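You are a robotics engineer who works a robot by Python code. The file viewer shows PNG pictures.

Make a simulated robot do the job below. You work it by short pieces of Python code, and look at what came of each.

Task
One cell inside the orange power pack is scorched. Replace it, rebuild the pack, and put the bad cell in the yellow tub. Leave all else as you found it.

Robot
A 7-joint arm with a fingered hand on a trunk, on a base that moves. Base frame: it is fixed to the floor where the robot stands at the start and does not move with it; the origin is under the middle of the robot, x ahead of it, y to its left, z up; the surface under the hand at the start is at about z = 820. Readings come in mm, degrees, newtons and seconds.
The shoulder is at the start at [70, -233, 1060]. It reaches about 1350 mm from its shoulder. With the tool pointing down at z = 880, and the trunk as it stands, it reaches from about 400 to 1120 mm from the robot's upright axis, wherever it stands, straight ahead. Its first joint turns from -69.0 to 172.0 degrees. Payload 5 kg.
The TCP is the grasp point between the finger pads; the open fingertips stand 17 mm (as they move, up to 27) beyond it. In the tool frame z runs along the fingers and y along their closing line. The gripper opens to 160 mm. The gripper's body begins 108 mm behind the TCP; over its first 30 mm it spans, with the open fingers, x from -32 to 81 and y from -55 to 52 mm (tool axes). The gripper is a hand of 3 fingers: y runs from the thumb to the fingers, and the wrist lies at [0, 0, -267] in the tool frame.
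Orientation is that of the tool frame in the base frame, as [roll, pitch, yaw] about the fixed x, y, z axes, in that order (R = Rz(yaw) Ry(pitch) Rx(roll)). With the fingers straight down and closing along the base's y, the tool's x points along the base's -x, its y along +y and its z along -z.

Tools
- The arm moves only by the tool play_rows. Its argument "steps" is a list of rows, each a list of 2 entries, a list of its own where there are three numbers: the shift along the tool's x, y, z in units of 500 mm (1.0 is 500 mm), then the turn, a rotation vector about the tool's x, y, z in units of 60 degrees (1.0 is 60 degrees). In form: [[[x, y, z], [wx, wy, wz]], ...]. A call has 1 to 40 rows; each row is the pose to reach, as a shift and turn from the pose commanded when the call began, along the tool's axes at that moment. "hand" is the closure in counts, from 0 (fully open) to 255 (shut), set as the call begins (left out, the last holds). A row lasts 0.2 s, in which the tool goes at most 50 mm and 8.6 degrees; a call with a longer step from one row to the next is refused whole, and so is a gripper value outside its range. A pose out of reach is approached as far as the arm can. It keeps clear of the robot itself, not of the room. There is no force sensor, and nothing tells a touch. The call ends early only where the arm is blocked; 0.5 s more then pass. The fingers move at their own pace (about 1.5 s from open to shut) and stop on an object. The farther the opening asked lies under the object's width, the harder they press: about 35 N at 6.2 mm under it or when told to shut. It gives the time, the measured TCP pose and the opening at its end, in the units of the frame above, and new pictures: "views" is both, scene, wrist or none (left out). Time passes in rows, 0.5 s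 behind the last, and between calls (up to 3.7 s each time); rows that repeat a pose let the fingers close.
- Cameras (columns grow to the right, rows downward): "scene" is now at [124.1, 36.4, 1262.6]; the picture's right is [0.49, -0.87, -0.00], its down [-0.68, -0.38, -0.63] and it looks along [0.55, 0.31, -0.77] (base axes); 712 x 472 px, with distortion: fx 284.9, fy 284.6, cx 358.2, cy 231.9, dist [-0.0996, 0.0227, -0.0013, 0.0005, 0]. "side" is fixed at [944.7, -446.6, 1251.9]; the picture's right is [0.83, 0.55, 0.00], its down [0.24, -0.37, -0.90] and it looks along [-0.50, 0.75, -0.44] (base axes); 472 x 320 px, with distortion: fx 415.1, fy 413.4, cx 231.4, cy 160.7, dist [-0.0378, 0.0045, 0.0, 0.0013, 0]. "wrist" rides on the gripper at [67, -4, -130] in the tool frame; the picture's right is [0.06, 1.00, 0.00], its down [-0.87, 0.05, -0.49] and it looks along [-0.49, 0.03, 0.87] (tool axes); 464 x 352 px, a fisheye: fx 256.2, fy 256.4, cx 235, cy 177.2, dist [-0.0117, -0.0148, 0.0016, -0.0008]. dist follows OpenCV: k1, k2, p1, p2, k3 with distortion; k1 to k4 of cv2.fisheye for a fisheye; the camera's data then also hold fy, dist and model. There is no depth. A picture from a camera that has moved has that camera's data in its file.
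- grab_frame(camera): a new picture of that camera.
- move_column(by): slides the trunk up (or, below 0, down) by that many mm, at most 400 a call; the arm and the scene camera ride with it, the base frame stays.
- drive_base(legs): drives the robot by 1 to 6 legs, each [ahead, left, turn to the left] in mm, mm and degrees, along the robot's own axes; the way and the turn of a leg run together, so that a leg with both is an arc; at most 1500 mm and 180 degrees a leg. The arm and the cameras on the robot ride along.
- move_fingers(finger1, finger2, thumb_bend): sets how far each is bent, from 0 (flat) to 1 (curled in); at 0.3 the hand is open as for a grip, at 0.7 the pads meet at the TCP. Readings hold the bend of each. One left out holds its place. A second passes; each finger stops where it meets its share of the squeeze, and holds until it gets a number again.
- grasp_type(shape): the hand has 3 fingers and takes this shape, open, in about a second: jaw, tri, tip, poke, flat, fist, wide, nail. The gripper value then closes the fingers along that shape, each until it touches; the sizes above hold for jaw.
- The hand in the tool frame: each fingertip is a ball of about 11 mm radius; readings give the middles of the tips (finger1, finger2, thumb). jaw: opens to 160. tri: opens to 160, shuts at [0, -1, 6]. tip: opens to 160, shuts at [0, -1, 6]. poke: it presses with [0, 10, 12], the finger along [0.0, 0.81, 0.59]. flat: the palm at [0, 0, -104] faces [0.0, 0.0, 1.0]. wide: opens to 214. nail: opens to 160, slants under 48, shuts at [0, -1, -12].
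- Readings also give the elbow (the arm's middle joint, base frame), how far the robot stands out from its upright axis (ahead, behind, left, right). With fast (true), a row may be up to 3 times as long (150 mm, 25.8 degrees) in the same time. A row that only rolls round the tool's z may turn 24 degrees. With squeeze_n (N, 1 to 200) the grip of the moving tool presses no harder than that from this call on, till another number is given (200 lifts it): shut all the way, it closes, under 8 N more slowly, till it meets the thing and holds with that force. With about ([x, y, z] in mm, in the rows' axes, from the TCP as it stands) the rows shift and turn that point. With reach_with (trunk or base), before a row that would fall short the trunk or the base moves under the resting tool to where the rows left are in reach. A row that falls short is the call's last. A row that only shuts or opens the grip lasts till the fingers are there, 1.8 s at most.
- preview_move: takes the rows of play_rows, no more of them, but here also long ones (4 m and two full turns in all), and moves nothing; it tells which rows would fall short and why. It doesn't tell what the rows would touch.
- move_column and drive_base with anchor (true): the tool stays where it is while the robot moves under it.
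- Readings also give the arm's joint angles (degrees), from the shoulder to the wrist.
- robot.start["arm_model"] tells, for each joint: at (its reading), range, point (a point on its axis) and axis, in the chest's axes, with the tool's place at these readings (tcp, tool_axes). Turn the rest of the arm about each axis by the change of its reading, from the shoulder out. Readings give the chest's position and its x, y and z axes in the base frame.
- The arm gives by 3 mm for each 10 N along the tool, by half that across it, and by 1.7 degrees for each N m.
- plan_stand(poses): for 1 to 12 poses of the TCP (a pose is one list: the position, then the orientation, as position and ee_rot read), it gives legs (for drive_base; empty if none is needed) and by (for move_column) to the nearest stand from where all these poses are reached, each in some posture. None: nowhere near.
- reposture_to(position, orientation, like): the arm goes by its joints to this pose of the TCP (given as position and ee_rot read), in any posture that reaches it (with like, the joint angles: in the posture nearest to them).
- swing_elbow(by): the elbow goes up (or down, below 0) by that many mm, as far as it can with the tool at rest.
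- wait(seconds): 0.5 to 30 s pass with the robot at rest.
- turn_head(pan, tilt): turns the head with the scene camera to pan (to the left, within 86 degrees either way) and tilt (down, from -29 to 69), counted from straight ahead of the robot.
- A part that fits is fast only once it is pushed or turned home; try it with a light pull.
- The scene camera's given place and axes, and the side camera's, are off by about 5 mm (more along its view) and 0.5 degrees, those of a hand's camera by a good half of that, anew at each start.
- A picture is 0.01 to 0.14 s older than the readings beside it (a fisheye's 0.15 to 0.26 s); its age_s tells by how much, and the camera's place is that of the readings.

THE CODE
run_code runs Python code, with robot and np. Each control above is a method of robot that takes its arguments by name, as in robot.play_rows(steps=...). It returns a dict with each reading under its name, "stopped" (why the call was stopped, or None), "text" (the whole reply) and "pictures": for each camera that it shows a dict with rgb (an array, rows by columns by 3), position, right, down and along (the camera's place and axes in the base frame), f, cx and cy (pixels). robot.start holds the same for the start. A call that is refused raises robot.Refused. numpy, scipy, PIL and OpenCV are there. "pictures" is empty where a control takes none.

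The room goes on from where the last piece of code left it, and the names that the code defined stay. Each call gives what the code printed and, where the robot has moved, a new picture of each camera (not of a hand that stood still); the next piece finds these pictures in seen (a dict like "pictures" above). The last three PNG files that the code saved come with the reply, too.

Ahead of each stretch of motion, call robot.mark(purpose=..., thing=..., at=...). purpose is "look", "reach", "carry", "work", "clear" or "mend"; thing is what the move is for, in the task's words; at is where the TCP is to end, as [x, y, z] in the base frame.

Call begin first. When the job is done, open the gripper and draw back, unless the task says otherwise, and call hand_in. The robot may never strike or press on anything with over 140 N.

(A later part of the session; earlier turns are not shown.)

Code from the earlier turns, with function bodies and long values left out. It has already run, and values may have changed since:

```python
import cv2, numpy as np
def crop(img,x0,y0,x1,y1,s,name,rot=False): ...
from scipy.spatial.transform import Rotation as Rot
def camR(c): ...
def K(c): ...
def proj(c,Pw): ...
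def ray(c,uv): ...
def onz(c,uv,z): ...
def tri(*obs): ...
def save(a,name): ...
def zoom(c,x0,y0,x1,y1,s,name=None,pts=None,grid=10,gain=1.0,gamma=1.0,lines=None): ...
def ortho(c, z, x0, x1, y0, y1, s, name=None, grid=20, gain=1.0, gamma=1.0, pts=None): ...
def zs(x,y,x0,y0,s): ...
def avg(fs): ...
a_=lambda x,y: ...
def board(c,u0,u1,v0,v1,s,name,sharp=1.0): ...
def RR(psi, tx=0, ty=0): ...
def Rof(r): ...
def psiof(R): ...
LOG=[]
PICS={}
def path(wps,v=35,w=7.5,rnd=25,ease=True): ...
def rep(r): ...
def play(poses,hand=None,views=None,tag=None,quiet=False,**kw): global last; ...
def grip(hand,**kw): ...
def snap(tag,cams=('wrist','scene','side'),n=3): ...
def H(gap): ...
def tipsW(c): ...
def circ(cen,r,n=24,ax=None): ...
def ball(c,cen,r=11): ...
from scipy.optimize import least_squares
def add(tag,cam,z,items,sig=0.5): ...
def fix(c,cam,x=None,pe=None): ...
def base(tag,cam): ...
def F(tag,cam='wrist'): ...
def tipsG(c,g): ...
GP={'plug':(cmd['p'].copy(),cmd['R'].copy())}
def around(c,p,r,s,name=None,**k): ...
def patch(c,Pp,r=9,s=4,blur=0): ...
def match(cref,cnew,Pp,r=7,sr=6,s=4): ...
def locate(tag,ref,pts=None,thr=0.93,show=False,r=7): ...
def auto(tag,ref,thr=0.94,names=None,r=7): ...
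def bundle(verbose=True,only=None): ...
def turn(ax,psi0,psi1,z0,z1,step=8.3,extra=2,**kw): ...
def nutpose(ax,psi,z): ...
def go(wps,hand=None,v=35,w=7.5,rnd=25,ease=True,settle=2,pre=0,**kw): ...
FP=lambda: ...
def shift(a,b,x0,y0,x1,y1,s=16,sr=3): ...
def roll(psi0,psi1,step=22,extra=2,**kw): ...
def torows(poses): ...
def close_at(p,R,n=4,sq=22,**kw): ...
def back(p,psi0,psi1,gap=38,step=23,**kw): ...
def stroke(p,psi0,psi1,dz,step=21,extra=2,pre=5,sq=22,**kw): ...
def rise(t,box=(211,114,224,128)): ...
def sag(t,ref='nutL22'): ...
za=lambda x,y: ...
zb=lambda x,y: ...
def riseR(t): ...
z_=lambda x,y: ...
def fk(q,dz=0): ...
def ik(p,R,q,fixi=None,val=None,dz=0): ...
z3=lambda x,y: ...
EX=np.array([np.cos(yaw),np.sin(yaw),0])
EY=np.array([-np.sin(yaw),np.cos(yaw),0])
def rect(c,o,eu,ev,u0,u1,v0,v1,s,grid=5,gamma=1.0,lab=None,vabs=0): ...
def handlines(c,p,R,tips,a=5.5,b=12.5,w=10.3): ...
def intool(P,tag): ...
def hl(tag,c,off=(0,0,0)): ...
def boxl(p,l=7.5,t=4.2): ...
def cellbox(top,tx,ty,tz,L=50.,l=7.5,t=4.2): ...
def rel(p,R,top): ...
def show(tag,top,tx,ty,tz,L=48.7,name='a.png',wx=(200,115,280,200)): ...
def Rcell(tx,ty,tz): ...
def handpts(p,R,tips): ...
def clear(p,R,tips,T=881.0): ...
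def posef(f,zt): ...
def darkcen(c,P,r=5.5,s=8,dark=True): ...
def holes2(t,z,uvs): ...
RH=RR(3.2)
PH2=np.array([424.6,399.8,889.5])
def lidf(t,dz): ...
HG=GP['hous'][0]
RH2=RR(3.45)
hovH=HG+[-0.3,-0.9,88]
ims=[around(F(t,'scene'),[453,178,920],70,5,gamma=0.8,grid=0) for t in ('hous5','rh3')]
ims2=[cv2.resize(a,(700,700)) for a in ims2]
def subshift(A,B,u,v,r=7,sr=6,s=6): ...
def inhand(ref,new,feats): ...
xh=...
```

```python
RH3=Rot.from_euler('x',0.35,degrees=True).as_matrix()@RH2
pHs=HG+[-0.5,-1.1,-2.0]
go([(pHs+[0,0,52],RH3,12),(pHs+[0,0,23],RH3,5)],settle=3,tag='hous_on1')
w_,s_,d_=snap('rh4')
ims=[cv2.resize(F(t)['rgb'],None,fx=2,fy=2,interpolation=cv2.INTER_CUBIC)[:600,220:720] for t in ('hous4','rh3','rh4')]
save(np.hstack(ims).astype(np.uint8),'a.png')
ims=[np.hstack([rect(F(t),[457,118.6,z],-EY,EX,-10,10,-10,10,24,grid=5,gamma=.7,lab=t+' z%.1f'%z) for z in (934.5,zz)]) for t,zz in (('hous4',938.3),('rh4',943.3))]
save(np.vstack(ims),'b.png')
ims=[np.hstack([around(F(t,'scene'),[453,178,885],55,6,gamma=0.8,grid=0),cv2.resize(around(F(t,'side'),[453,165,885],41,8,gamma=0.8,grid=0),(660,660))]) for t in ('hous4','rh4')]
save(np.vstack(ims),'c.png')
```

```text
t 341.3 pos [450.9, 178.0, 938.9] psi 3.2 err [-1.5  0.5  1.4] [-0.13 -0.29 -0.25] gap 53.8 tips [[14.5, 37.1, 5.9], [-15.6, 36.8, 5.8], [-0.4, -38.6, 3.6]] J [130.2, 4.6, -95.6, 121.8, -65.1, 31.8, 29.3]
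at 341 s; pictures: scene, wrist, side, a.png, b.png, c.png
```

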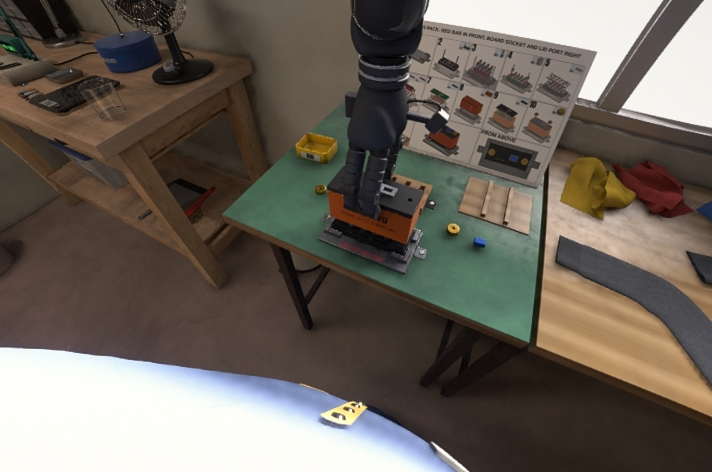

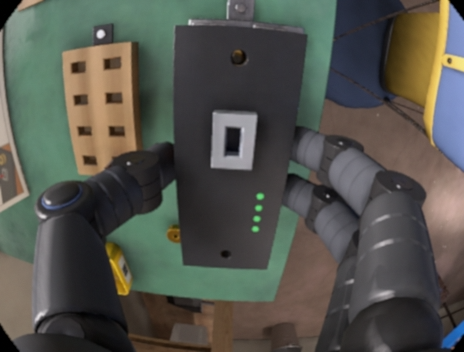

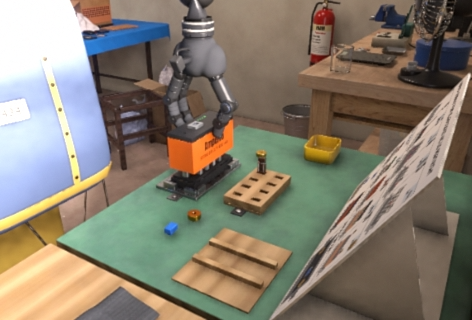

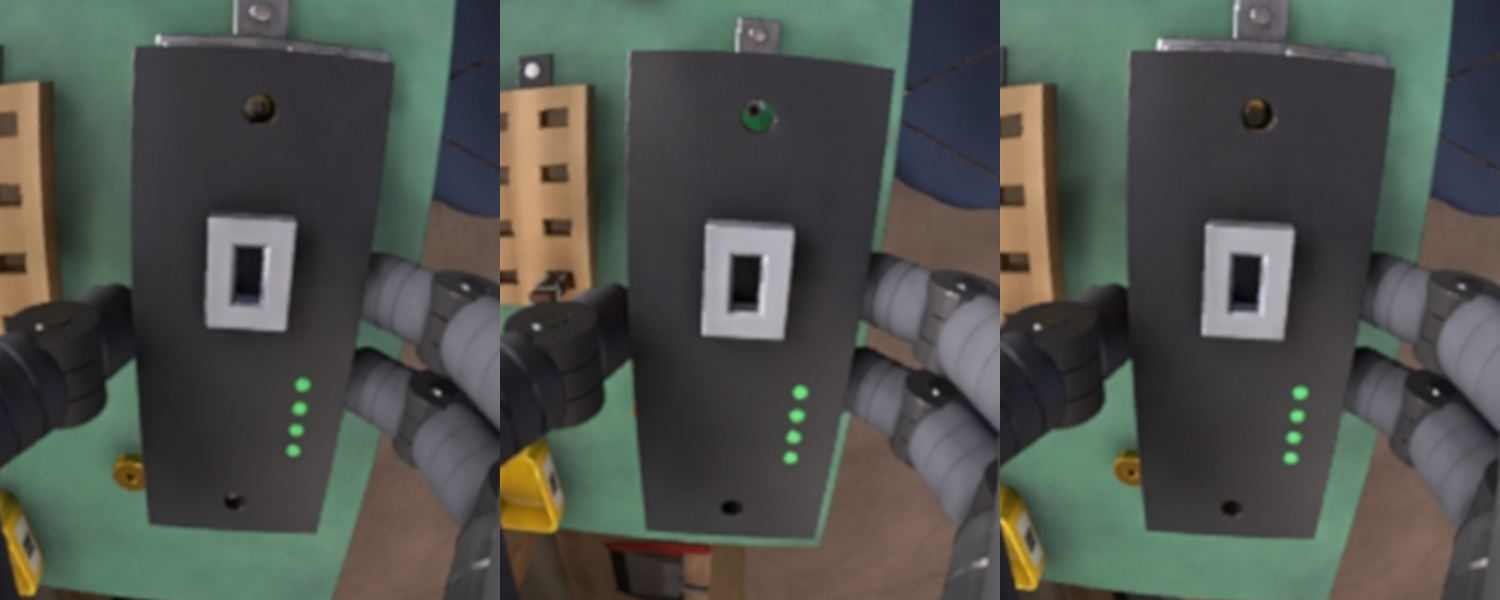

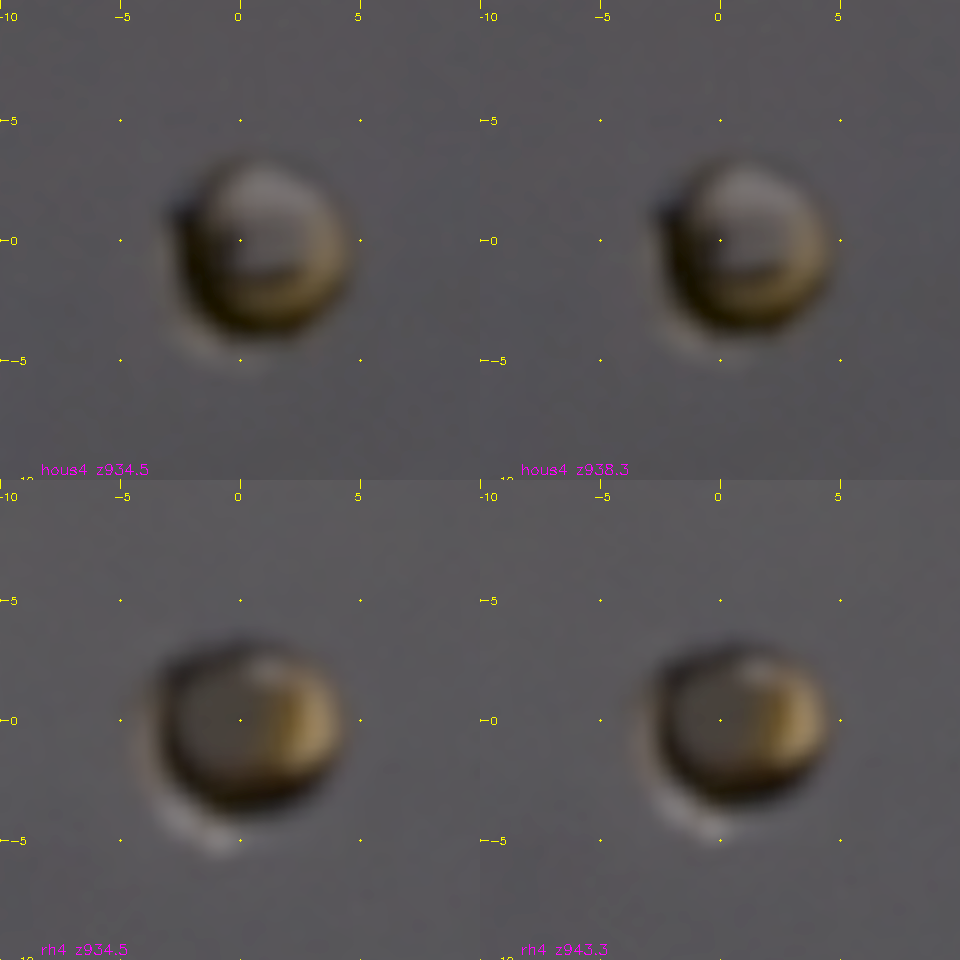

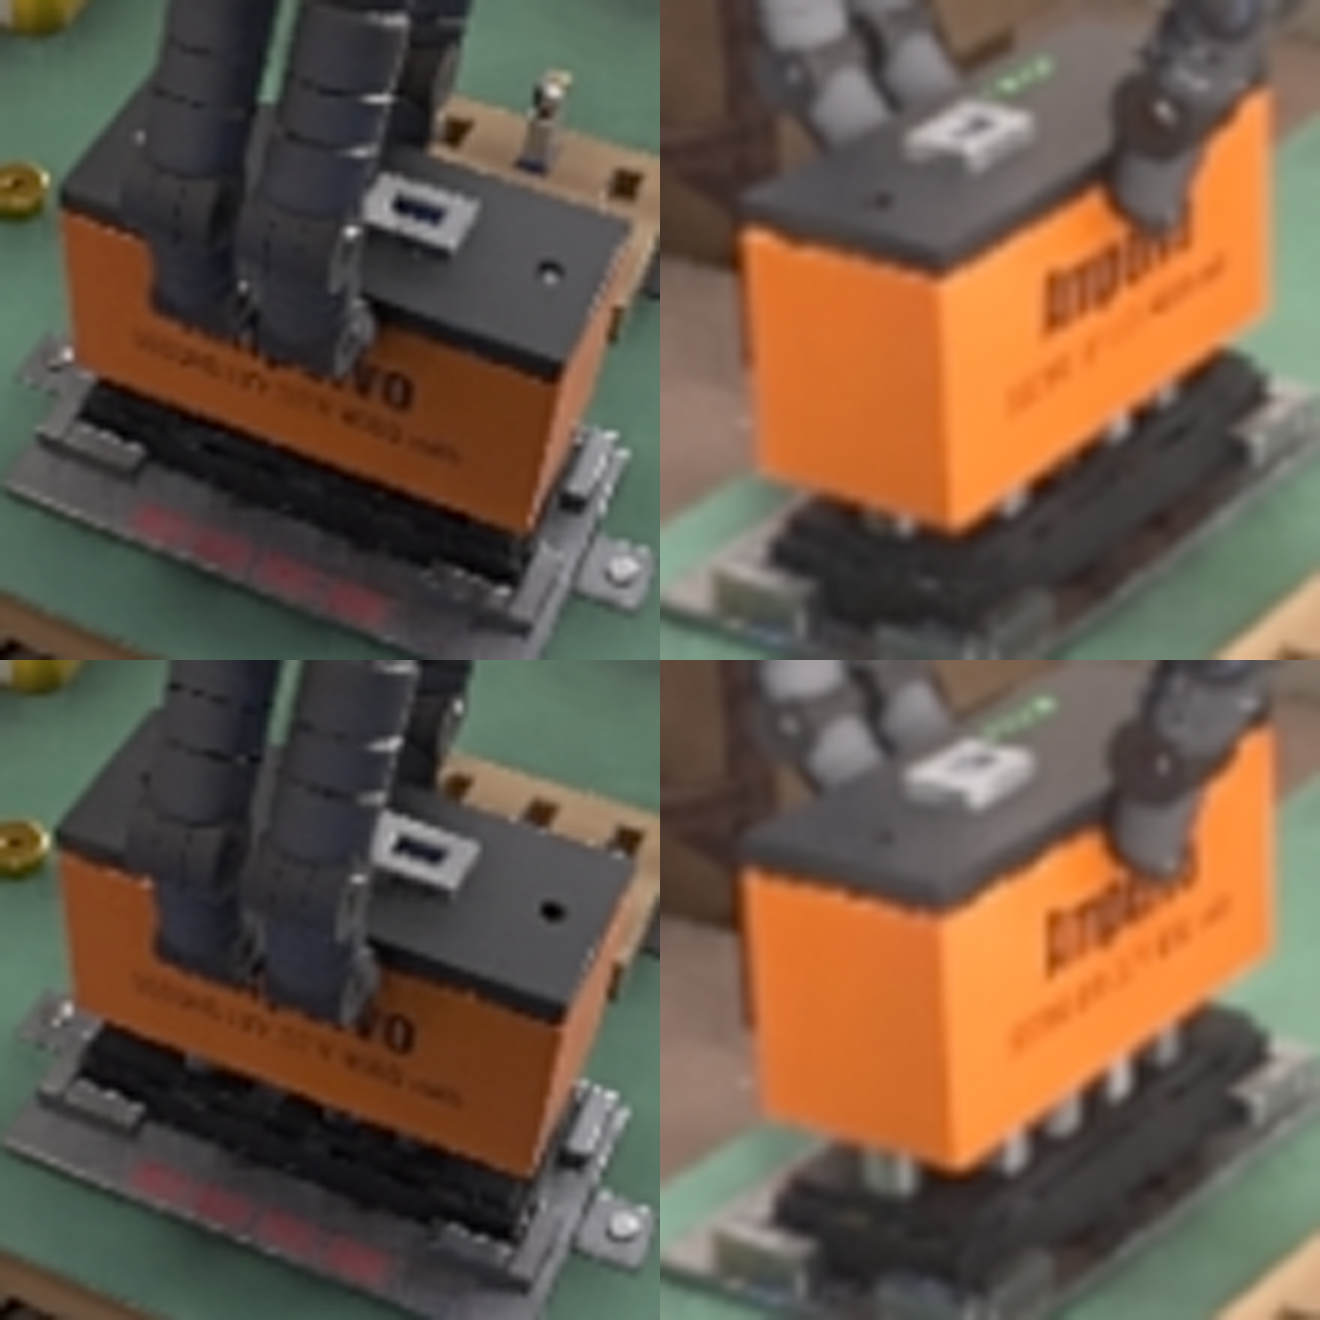

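```python
pHs2=pHs+[0.1,0.3,-1.6]
go([(pHs2,RH3,3.5)],settle=3,tag='hous_seat')
w_,s_,d_=snap('rh5')
ims=[cv2.resize(F(t)['rgb'],None,fx=2,fy=2,interpolation=cv2.INTER_CUBIC)[:600,220:720] for t in ('hous3','rh5')]
save(np.hstack(ims).astype(np.uint8),'a.png')
ims=[np.hstack([around(F(t,'scene'),[453,178,885],55,6,gamma=0.8,grid=0),cv2.resize(around(F(t,'side'),[453,165,885],41,8,gamma=0.8,grid=0),(660,660))]) for t in ('hous3','rh5')]
save(np.vstack(ims),'c.png')
for cam,bs in (('scene',[('lidL',(322,185,336,205)),('lidR',(398,200,425,230)),('bottom',(345,232,410,256)),('jig',(338,248,385,264))]),('side',[('lidR',(166,133,200,152)),('bottom',(168,168,225,185)),('jig',(155,188,200,202))])):
    for nm,b in bs: print(cam,nm,shift(PICS['hous3'][cam],PICS['rh5'][cam],*b,3))
```

```text
t 343.6 pos [452.4, 177.9, 914.8] psi 3.2 err [-0.1  0.1  1.9] [-0.14 -0.09 -0.25] gap 54.0 tips [[14.5, 37.1, 5.9], [-15.6, 36.8, 5.8], [-0.4, -38.6, 3.6]] J [128.4, 3.9, -96.6, 122.4, -64.7, 29.5, 29.8]  
scene lidL (0.0, -0.33)
scene lidR (-0.33, -0.67)
scene bottom (0.0, -0.67)
scene jig (0.67, 0.0)
side lidR (0.33, 0.0)
side bottom (0.67, 0.0)
side jig (0.0, 0.0)
at 344 s; pictures: scene, wrist, side, a.png, c.png
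```

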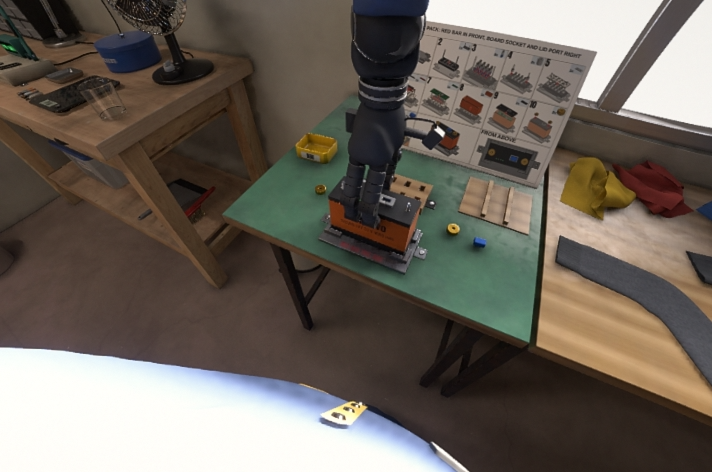

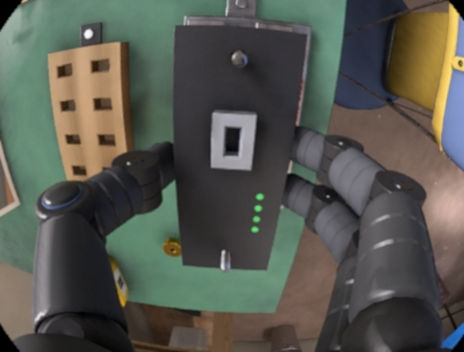

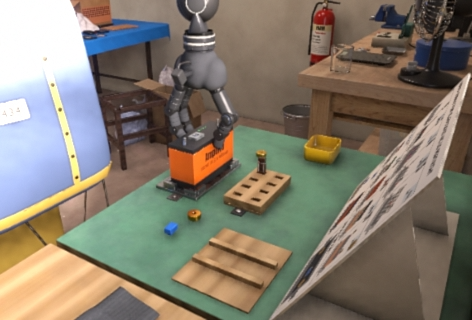

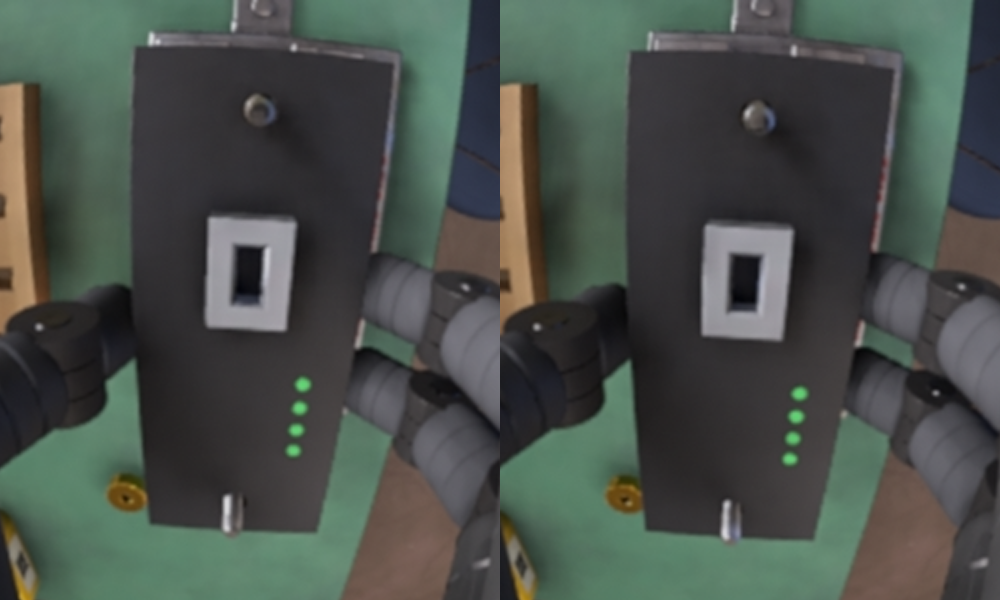

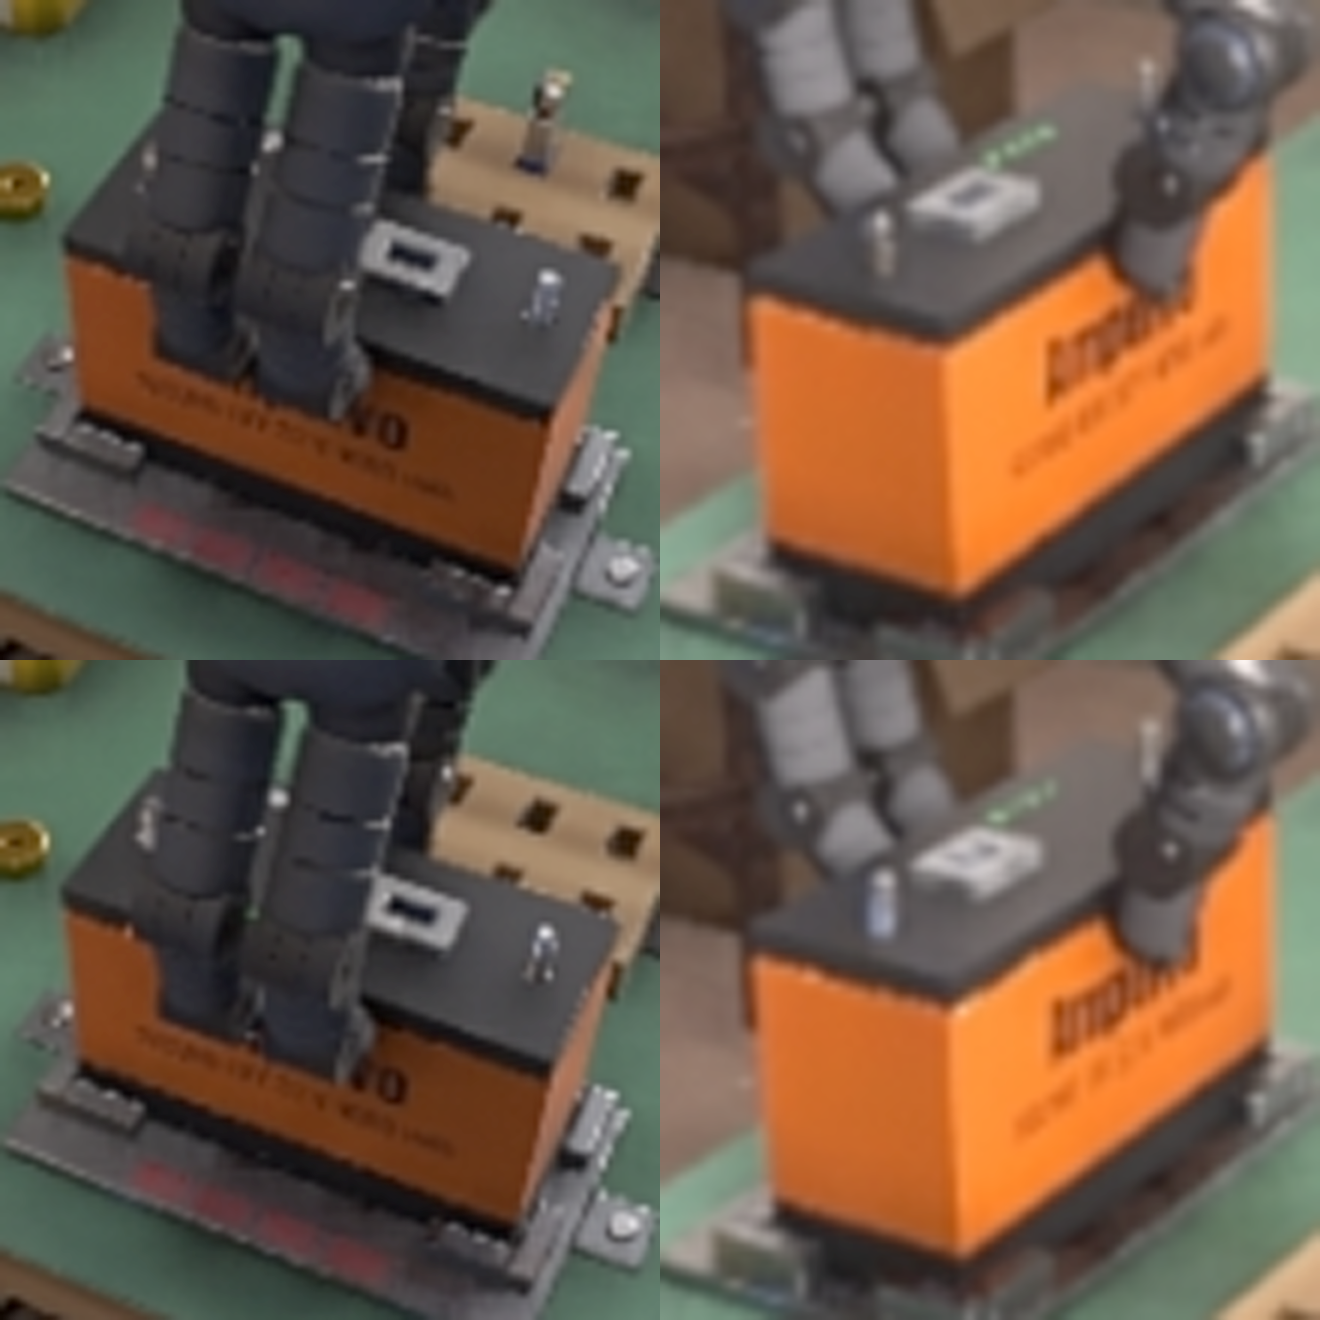

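```python
for t in PICS:
    if t.startswith('nut') or t.startswith('plug'):
        b=PICS[t]['wrist']; R=b['cR']; psi=(np.degrees(np.arctan2(R[1,0],R[0,0]))+90)%360
        print(t,b['cp'].round(1).tolist(),round(psi),b['tips'][:,1].round(0).tolist(),end=' | ')
print()
for i in (24,25,29,31,33,40,42,44,46,48):
    tag,p,R,r=LOG[i]; print(tag,Rot.from_matrix(Rof(r)@R.T).as_rotvec(degrees=True).round(2))
ts=['nutL26','nutL27','nutL28','nutL29','nutR12','nutR13','nutR14','nutR15']
ts=[t for t in ts if t in PICS]
ims=[]
for t in ts:
    a=zoom(F(t),160,90,310,240,2.6,grid=0,gamma=.75); cv2.putText(a,t,(5,15),0,.5,(255,255,0),1); ims.append(a)
while len(ims)<8: ims.append(ims[0]*0)
save(np.vstack([np.hstack(ims[:4]),np.hstack(ims[4:])]),'a.png')
```

```text
plug2 [451.8, 158.3, 960.0] 3 [24.0, 23.0, -26.0] | plug3 [453.3, 157.4, 938.5] 3 [24.0, 23.0, -26.0] | plug4 [453.3, 157.4, 938.5] 3 [15.0, 14.0, -17.0] | plug5 [453.3, 157.4, 965.0] 3 [15.0, 14.0, -16.0] | plug6 [530.0, -15.0, 848.0] 3 [14.0, 14.0, -16.0] | plug7 [530.0, -15.0, 835.0] 3 [14.0, 12.0, -16.0] | plug8 [530.0, -15.0, 835.0] 3 [14.0, 12.0, -16.0] | plug9 [530.0, -15.0, 870.0] 3 [30.0, 30.0, -30.0] | nutL1 [449.0, 239.0, 960.0] 245 [36.0, 35.0, -36.0] | nutL2 [449.4, 237.4, 937.8] 245 [36.0, 35.0, -36.0] | nutL3 [449.4, 237.4, 937.8] 245 [21.0, 30.0, -25.0] | nutL4 [449.4, 237.4, 939.5] 245 [15.0, 17.0, -18.0] | nutL5 [451.4, 236.5, 940.5] 335 [15.0, 17.0, -18.0] | nutL6 [451.4, 236.5, 944.5] 335 [11.0, 16.0, -9.0] | nutL7 [451.4, 236.5, 938.0] 335 [30.0, 29.0, -31.0] | nutL8 [451.4, 236.5, 939.4] 335 [17.0, 16.0, -19.0] | nutL9 [447.4, 238.3, 939.8] 155 [16.0, 16.0, -18.0] | nutL10 [447.4, 238.3, 944.0] 155 [16.0, 17.0, -18.0] | nutL11 [447.4, 238.3, 948.0] 155 [13.0, 12.0, -10.0] | nutL12 [449.4, 237.4, 978.0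] 3 [88.0, 90.0, -90.0] | nutL13 [450.8, 237.9, 958.0] 3 [28.0, 27.0, -34.0] | nutL14 [450.3, 238.0, 921.5] 3 [28.0, 28.0, -30.0] | nutL15 [450.3, 238.0, 921.5] 3 [14.0, 15.0, -20.0] | nutL16 [450.3, 238.0, 927.5] 3 [15.0, 13.0, -20.0] | nutL17 [450.3, 238.0, 925.0] 157 [14.0, 13.0, -19.0] | nutL18 [450.3, 238.0, 925.0] 205 [14.0, 14.0, -19.0] | nutL19 [450.3, 238.0, 923.5] 205 [30.0, 30.0, -34.0] | nutL20 [450.3, 238.0, 923.5] 230 [30.0, 30.0, -30.0] | nutL21 [449.7, 237.6, 922.5] 230 [14.0, 14.0, -24.0] | nutL22 [449.7, 237.6, 925.5] 205 [14.0, 13.0, -20.0] | nutL23 [449.7, 237.6, 923.0] 230 [30.0, 30.0, -31.0] | nutL24 [449.7, 237.6, 926.5] 205 [14.0, 14.0, -20.0] | nutL25 [449.7, 237.6, 923.9] 230 [30.0, 30.0, -31.0] | nutL26 [449.7, 237.6, 927.4] 205 [14.0, 14.0, -20.0] | nutL27 [449.7, 237.6, 942.0] 205 [14.0, 14.0, -20.0] | nutL28 [505.0, 335.0, 821.3] 205 [14.0, 14.0, -20.0] | nutL29 [505.0, 335.0, 879.3] 205 [28.0, 30.0, -30.0] | nutR1 [456.7, 117.5, 948.0] 230 [28.0, 30.0, -30.0] | nutR2 [457.2, 118.8, 927.3] 230 [16.0, 14.0, -20.0] | nutR3 [456.7, 118.3, 928.2] 205 [16.0, 14.0, -20.0] | nutR4 [456.7, 118.3, 928.2] 230 [30.0, 28.0, -31.0] | nutR5 [456.7, 118.3, 929.0] 203 [16.0, 13.0, -20.0] | nutR6 [456.7, 118.3, 928.0] 230 [30.0, 30.0, -31.0] | nutR7 [456.7, 118.3, 929.0] 203 [15.0, 14.0, -20.0] | nutR8 [456.7, 118.3, 928.0] 230 [30.0, 30.0, -32.0] | nutR9 [456.7, 118.3, 931.5] 203 [15.0, 11.0, -21.0] | nutR10 [456.7, 118.3, 928.0] 40 [30.0, 30.0, -31.0] | nutR11 [456.7, 118.3, 931.5] 203 [13.0, 16.0, -19.0] | nutR12 [456.7, 118.3, 934.0] 203 [13.0, 16.0, -19.0] | nutR13 [456.7, 118.3, 947.0] 203 [11.0, 14.0, -20.0] | nutR14 [537.0, 42.0, 825.0] 183 [11.0, 14.0, -20.0] | nutR15 [537.0, 42.0, 880.0] 183 [30.0, 30.0, -32.0] | 
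turnL3 [0.25 0.33 0.  ]
turnL4 [-0.27  0.1  -0.  ]
turnL5 [-0.08  0.18 -0.1 ]
turnL6 [-0.09 -0.04  0.  ]
turnL [-0.04  0.09  0.  ]
turnR1 [-0.18  0.14  0.1 ]
turnR [-0.08  0.18  0.3 ]
turnR [-0.03  0.32  0.3 ]
turnR [ 0.22 -0.01 -0.  ]
turnR [ 0. -0.  0.]
at 344 s; pictures: a.png
```

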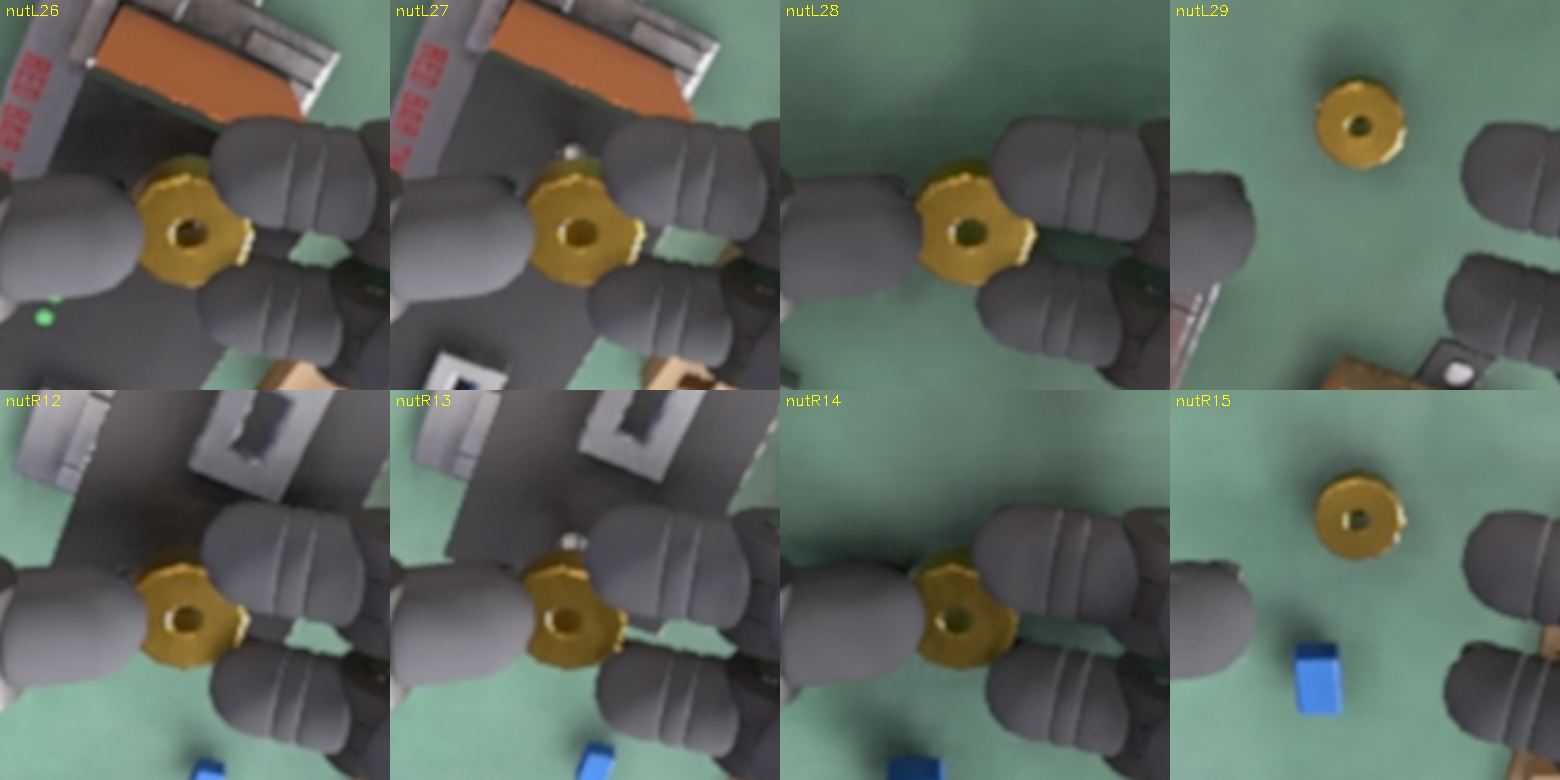

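```python
robot.mark(purpose="clear",thing="orange housing with lid",at=[453.0,180.0,960.0])
go([(pHs2+[0,0,10],RH3,6),(pHs2+[1,3,47],RH3,20)],hand=H(76),pre=3,settle=0,tag='relH2')
w_,s_,d_=snap('rh6')
robot.mark(purpose="reach",thing="left brass thumb nut",at=[505.0,335.0,822.0])
wps=[((466,225,972),RR(60),26),((492,305,955),RR(150),26),((505,335,895),RR(203),22)]
go(wps,v=26,w=14,rnd=30,settle=1,fast=True,tag='toNutL')
r=robot.grasp_type(shape='nail'); last=r; rep(r)
go([((505,335,862),RR(203),8)],hand=H(40),pre=3,settle=4,tag='overNutL')
w_,s_,d_=snap('rn1')
c=F('rn1'); 
a=ortho(c,832,480,530,310,360,12,'a.png',grid=10)
ims=[np.hstack([around(F(t,'scene'),[453,178,885],55,6,gamma=0.8,grid=0),cv2.resize(around(F(t,'side'),[453,165,885],41,8,gamma=0.8,grid=0),(660,660))]) for t in ('nutR15','rn1')]
save(np.vstack(ims),'c.png')
```

```text
t 346.5 pos [451.8, 181.3, 962.0] psi 3.2 err [-1.7  0.5  2.1] [-0.04 -0.18 -0.25] gap 75.4 tips [[14.6, 47.8, 6.2], [-14.8, 48.3, 6.4], [-0.2, -49.6, 4.7]] J [131.4, 4.9, -94.6, 120.5, -65.8, 34.1, 28.3]  
t 350.7 pos [506.7, 336.0, 896.4] psi -157.1 err [1.7 1.  1.4] [-0.08  0.18 -0.1 ] gap 75.4 tips [[14.6, 47.8, 6.2], [-14.8, 48.3, 6.4], [-0.2, -49.6, 4.7]] J [140.3, -14.5, -113.1, 102.8, -41.6, 39.2, -168.3]  
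t 351.6 pos [506.6, 336.0, 896.3] psi -157.1 err [1.6 1.  1.3] [-0.08  0.18 -0.1 ] gap 158.3 tips [[15.1, 89.3, 5.5], [-15.3, 89.0, 5.6], [0.4, -88.6, 5.9]] J [140.3, -14.5, -113.1, 102.8, -41.6, 39.2, -168.3]  
t 356.6 pos [503.5, 335.1, 861.7] psi -157.1 err [-1.5  0.1 -0.3] [-0.08  0.18 -0.1 ] gap 38.6 tips [[14.6, 31.0, -12.0], [-14.6, 30.3, -11.7], [-0.1, -32.0, -13.0]] J [138.1, -15.6, -114.2, 103.6, -40.9, 36.2, -167.6]
at 357 s; pictures: scene, wrist, side, a.png, c.png
```

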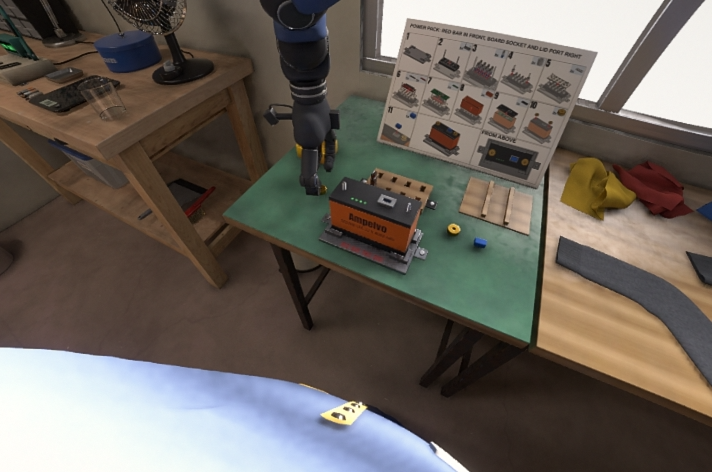

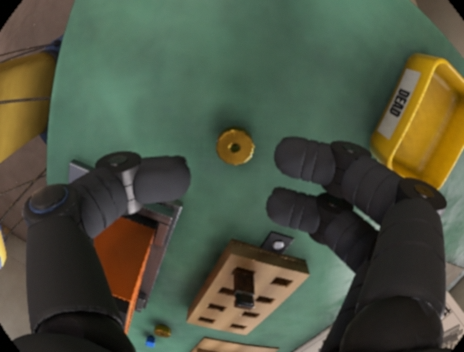

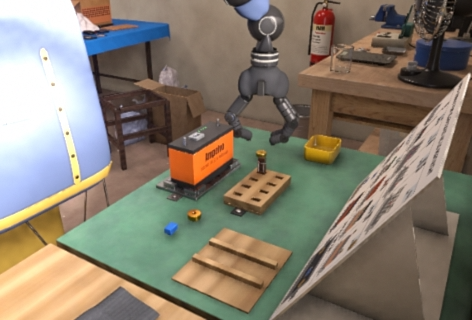

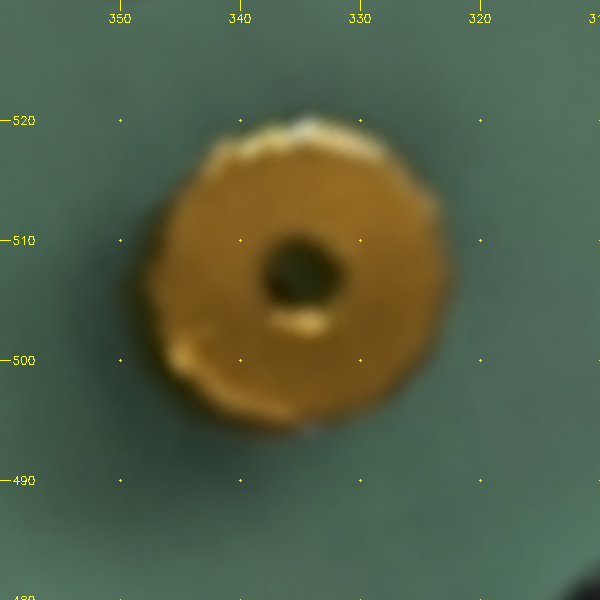

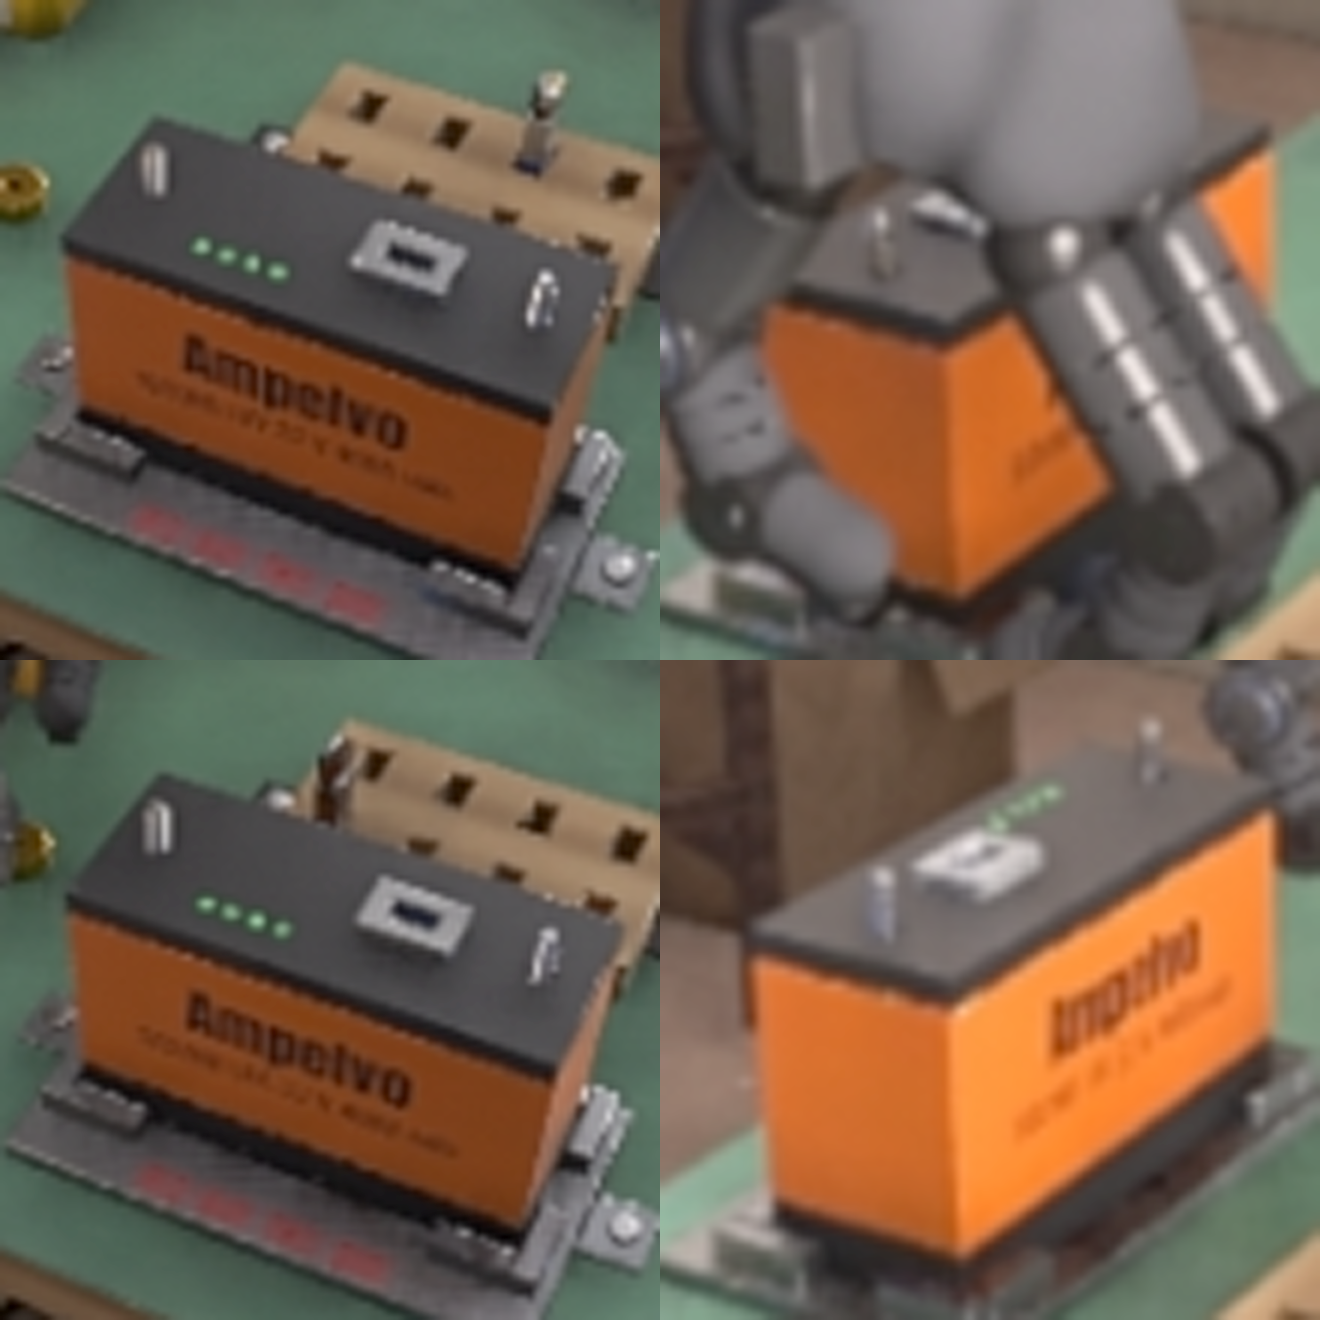

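```python
def nutc(t,ztop,guess=None,show=None):
    c=F(t); cp=PICS[t]['wrist']['cp']; P=np.array([*(cp[:2] if guess is None else guess[:2]),ztop])
    if show: save(rect(c,P,-EY,EX,-18,18,-18,18,14,grid=5,gamma=.8,lab=t),show)
    return P
a=np.hstack([rect(F(t),PICS[t]['wrist']['cp']+[0,0,dz],np.array([0,-1.,0]),np.array([1.,0,0]),-18,18,-18,18,12,grid=5,gamma=.8,lab=t) for t,dz in (('nutL26',9.3),('nutL27',9.3),('nutL28',9.3))])
pN=np.array([506.8,334.8,822.2]); RN=RR(203)
go([(pN,RN,10)],settle=2,tag='downNL')
close_at(pN,RN,n=5,sq=22,tag='gripNL')
w_,s_,d_=snap('rn2')
b=rect(F('rn2'),pN+[0,0,9.8],np.array([0,-1.,0]),np.array([1.,0,0]),-18,18,-18,18,12,grid=5,gamma=.8,lab='rn2')
save(np.hstack([a,b]),'a.png')
```

```text
t 358.2 pos [506.0, 333.9, 823.1] psi -157.1 err [-0.8 -0.9  0.9] [-0.08  0.18 -0.1 ] gap 38.6 tips [[14.6, 31.0, -12.0], [-14.6, 30.3, -11.7], [-0.1, -32.0, -13.0]] J [134.1, -16.5, -114.8, 103.7, -42.5, 32.4, -168.2]  
t 360.7 pos [506.4, 334.5, 824.5] psi -157.1 err [-0.4 -0.3  2.3] [-0.08  0.18 -0.1 ] gap 11.6 tips [[15.3, 16.7, -11.1], [-14.4, 12.5, -11.7], [-0.3, -19.3, -14.0]] J [134.2, -16.4, -114.8, 103.7, -42.5, 32.4, -168.2]
at 361 s; pictures: scene, wrist, side, a.png
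```

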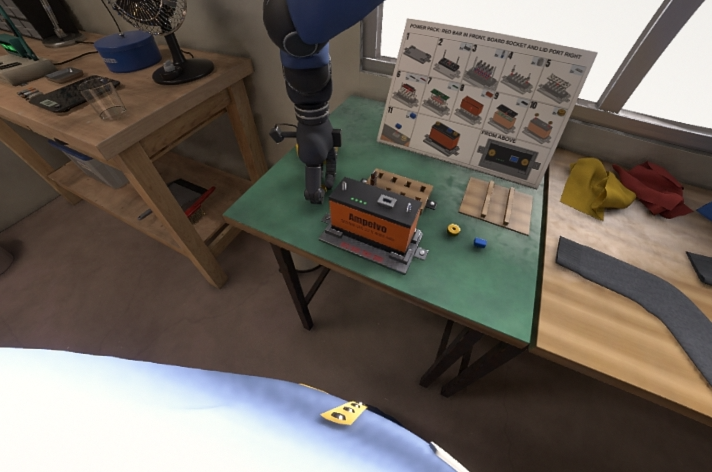

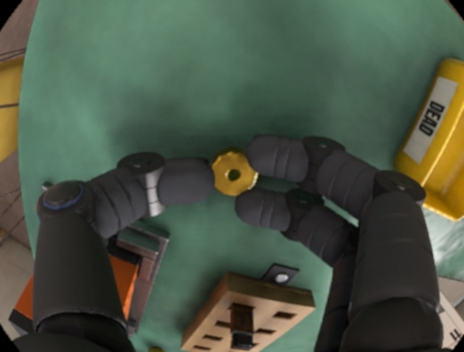

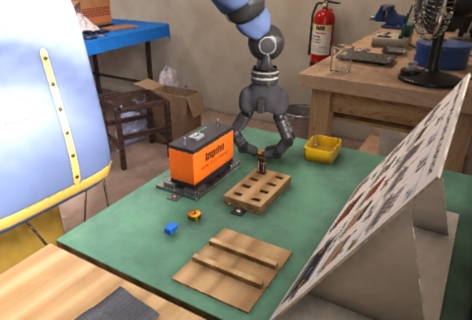

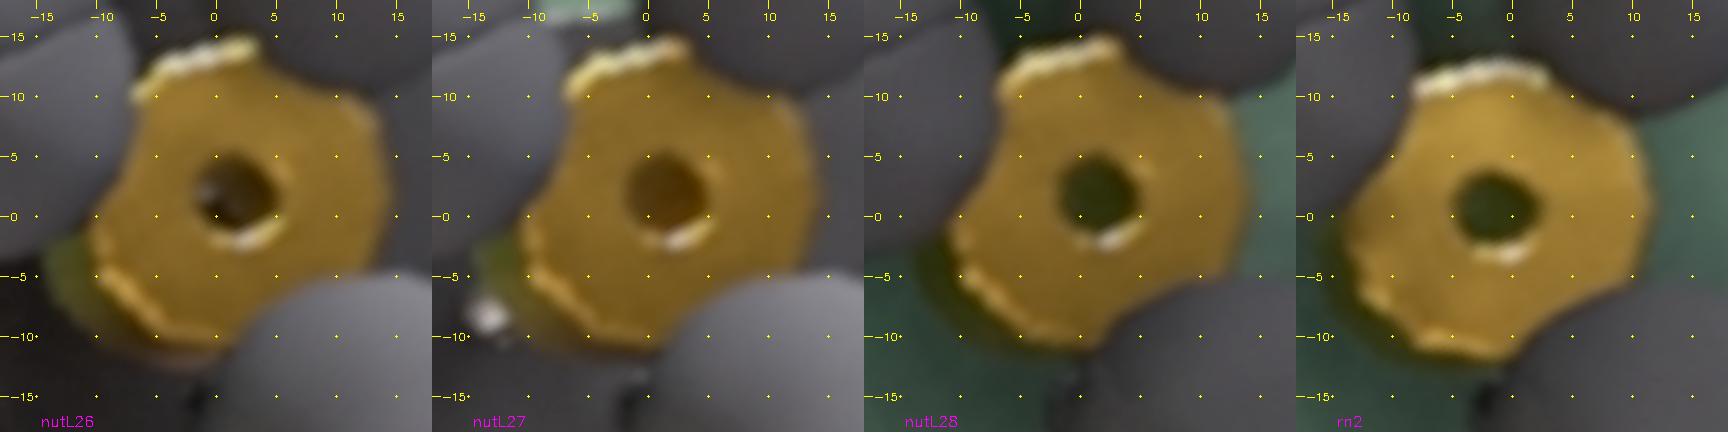

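```python
hN=np.array([449.6,237.6,946.0])
robot.mark(purpose="carry",thing="left brass thumb nut",at=[449.6,237.6,927.0])
go([(pN+[0,0,30],RN,12),((492,312,950),RN,28),(hN+[6,12,14],RN,24),(hN,RN,7)],v=28,rnd=30,settle=4,tag='nutLhover')
w_,s_,d_=snap('rn3')
X_=np.array([1.,0,0]); Y_=np.array([0,1.,0])
def nutview(t,dz,zs=934.5,name='a.png'):
    cp=PICS[t]['wrist']['cp']
    a=rect(F(t),cp+[0,0,dz],-Y_,X_,-18,18,-18,18,16,grid=5,gamma=.8,lab=t+' nut top'); b=rect(F(t),np.r_[cp[:2],zs],-Y_,X_,-18,18,-18,18,16,grid=5,gamma=.7,lab='stud top')
    c=around(F(t,'side'),cp+[0,0,-4],18,16,gamma=.8,grid=0)
    save(np.hstack([a,b,c]),name)
nutview('rn3',9.0); nutview('nutL27',12.3,name='b.png')
```

```text
t 364.8 pos [448.5, 237.3, 946.9] psi -157.1 err [-1.1 -0.3  0.9] [-0.08  0.18 -0.1 ] gap 0.1 tips [[15.2, 4.2, -12.8], [-14.7, 2.6, -13.5], [0.5, -7.0, -14.6]] J [143.4, -3.3, -107.0, 116.6, -45.4, 38.3, -165.4]
at 369 s; pictures: scene, wrist, side, a.png, b.png
```

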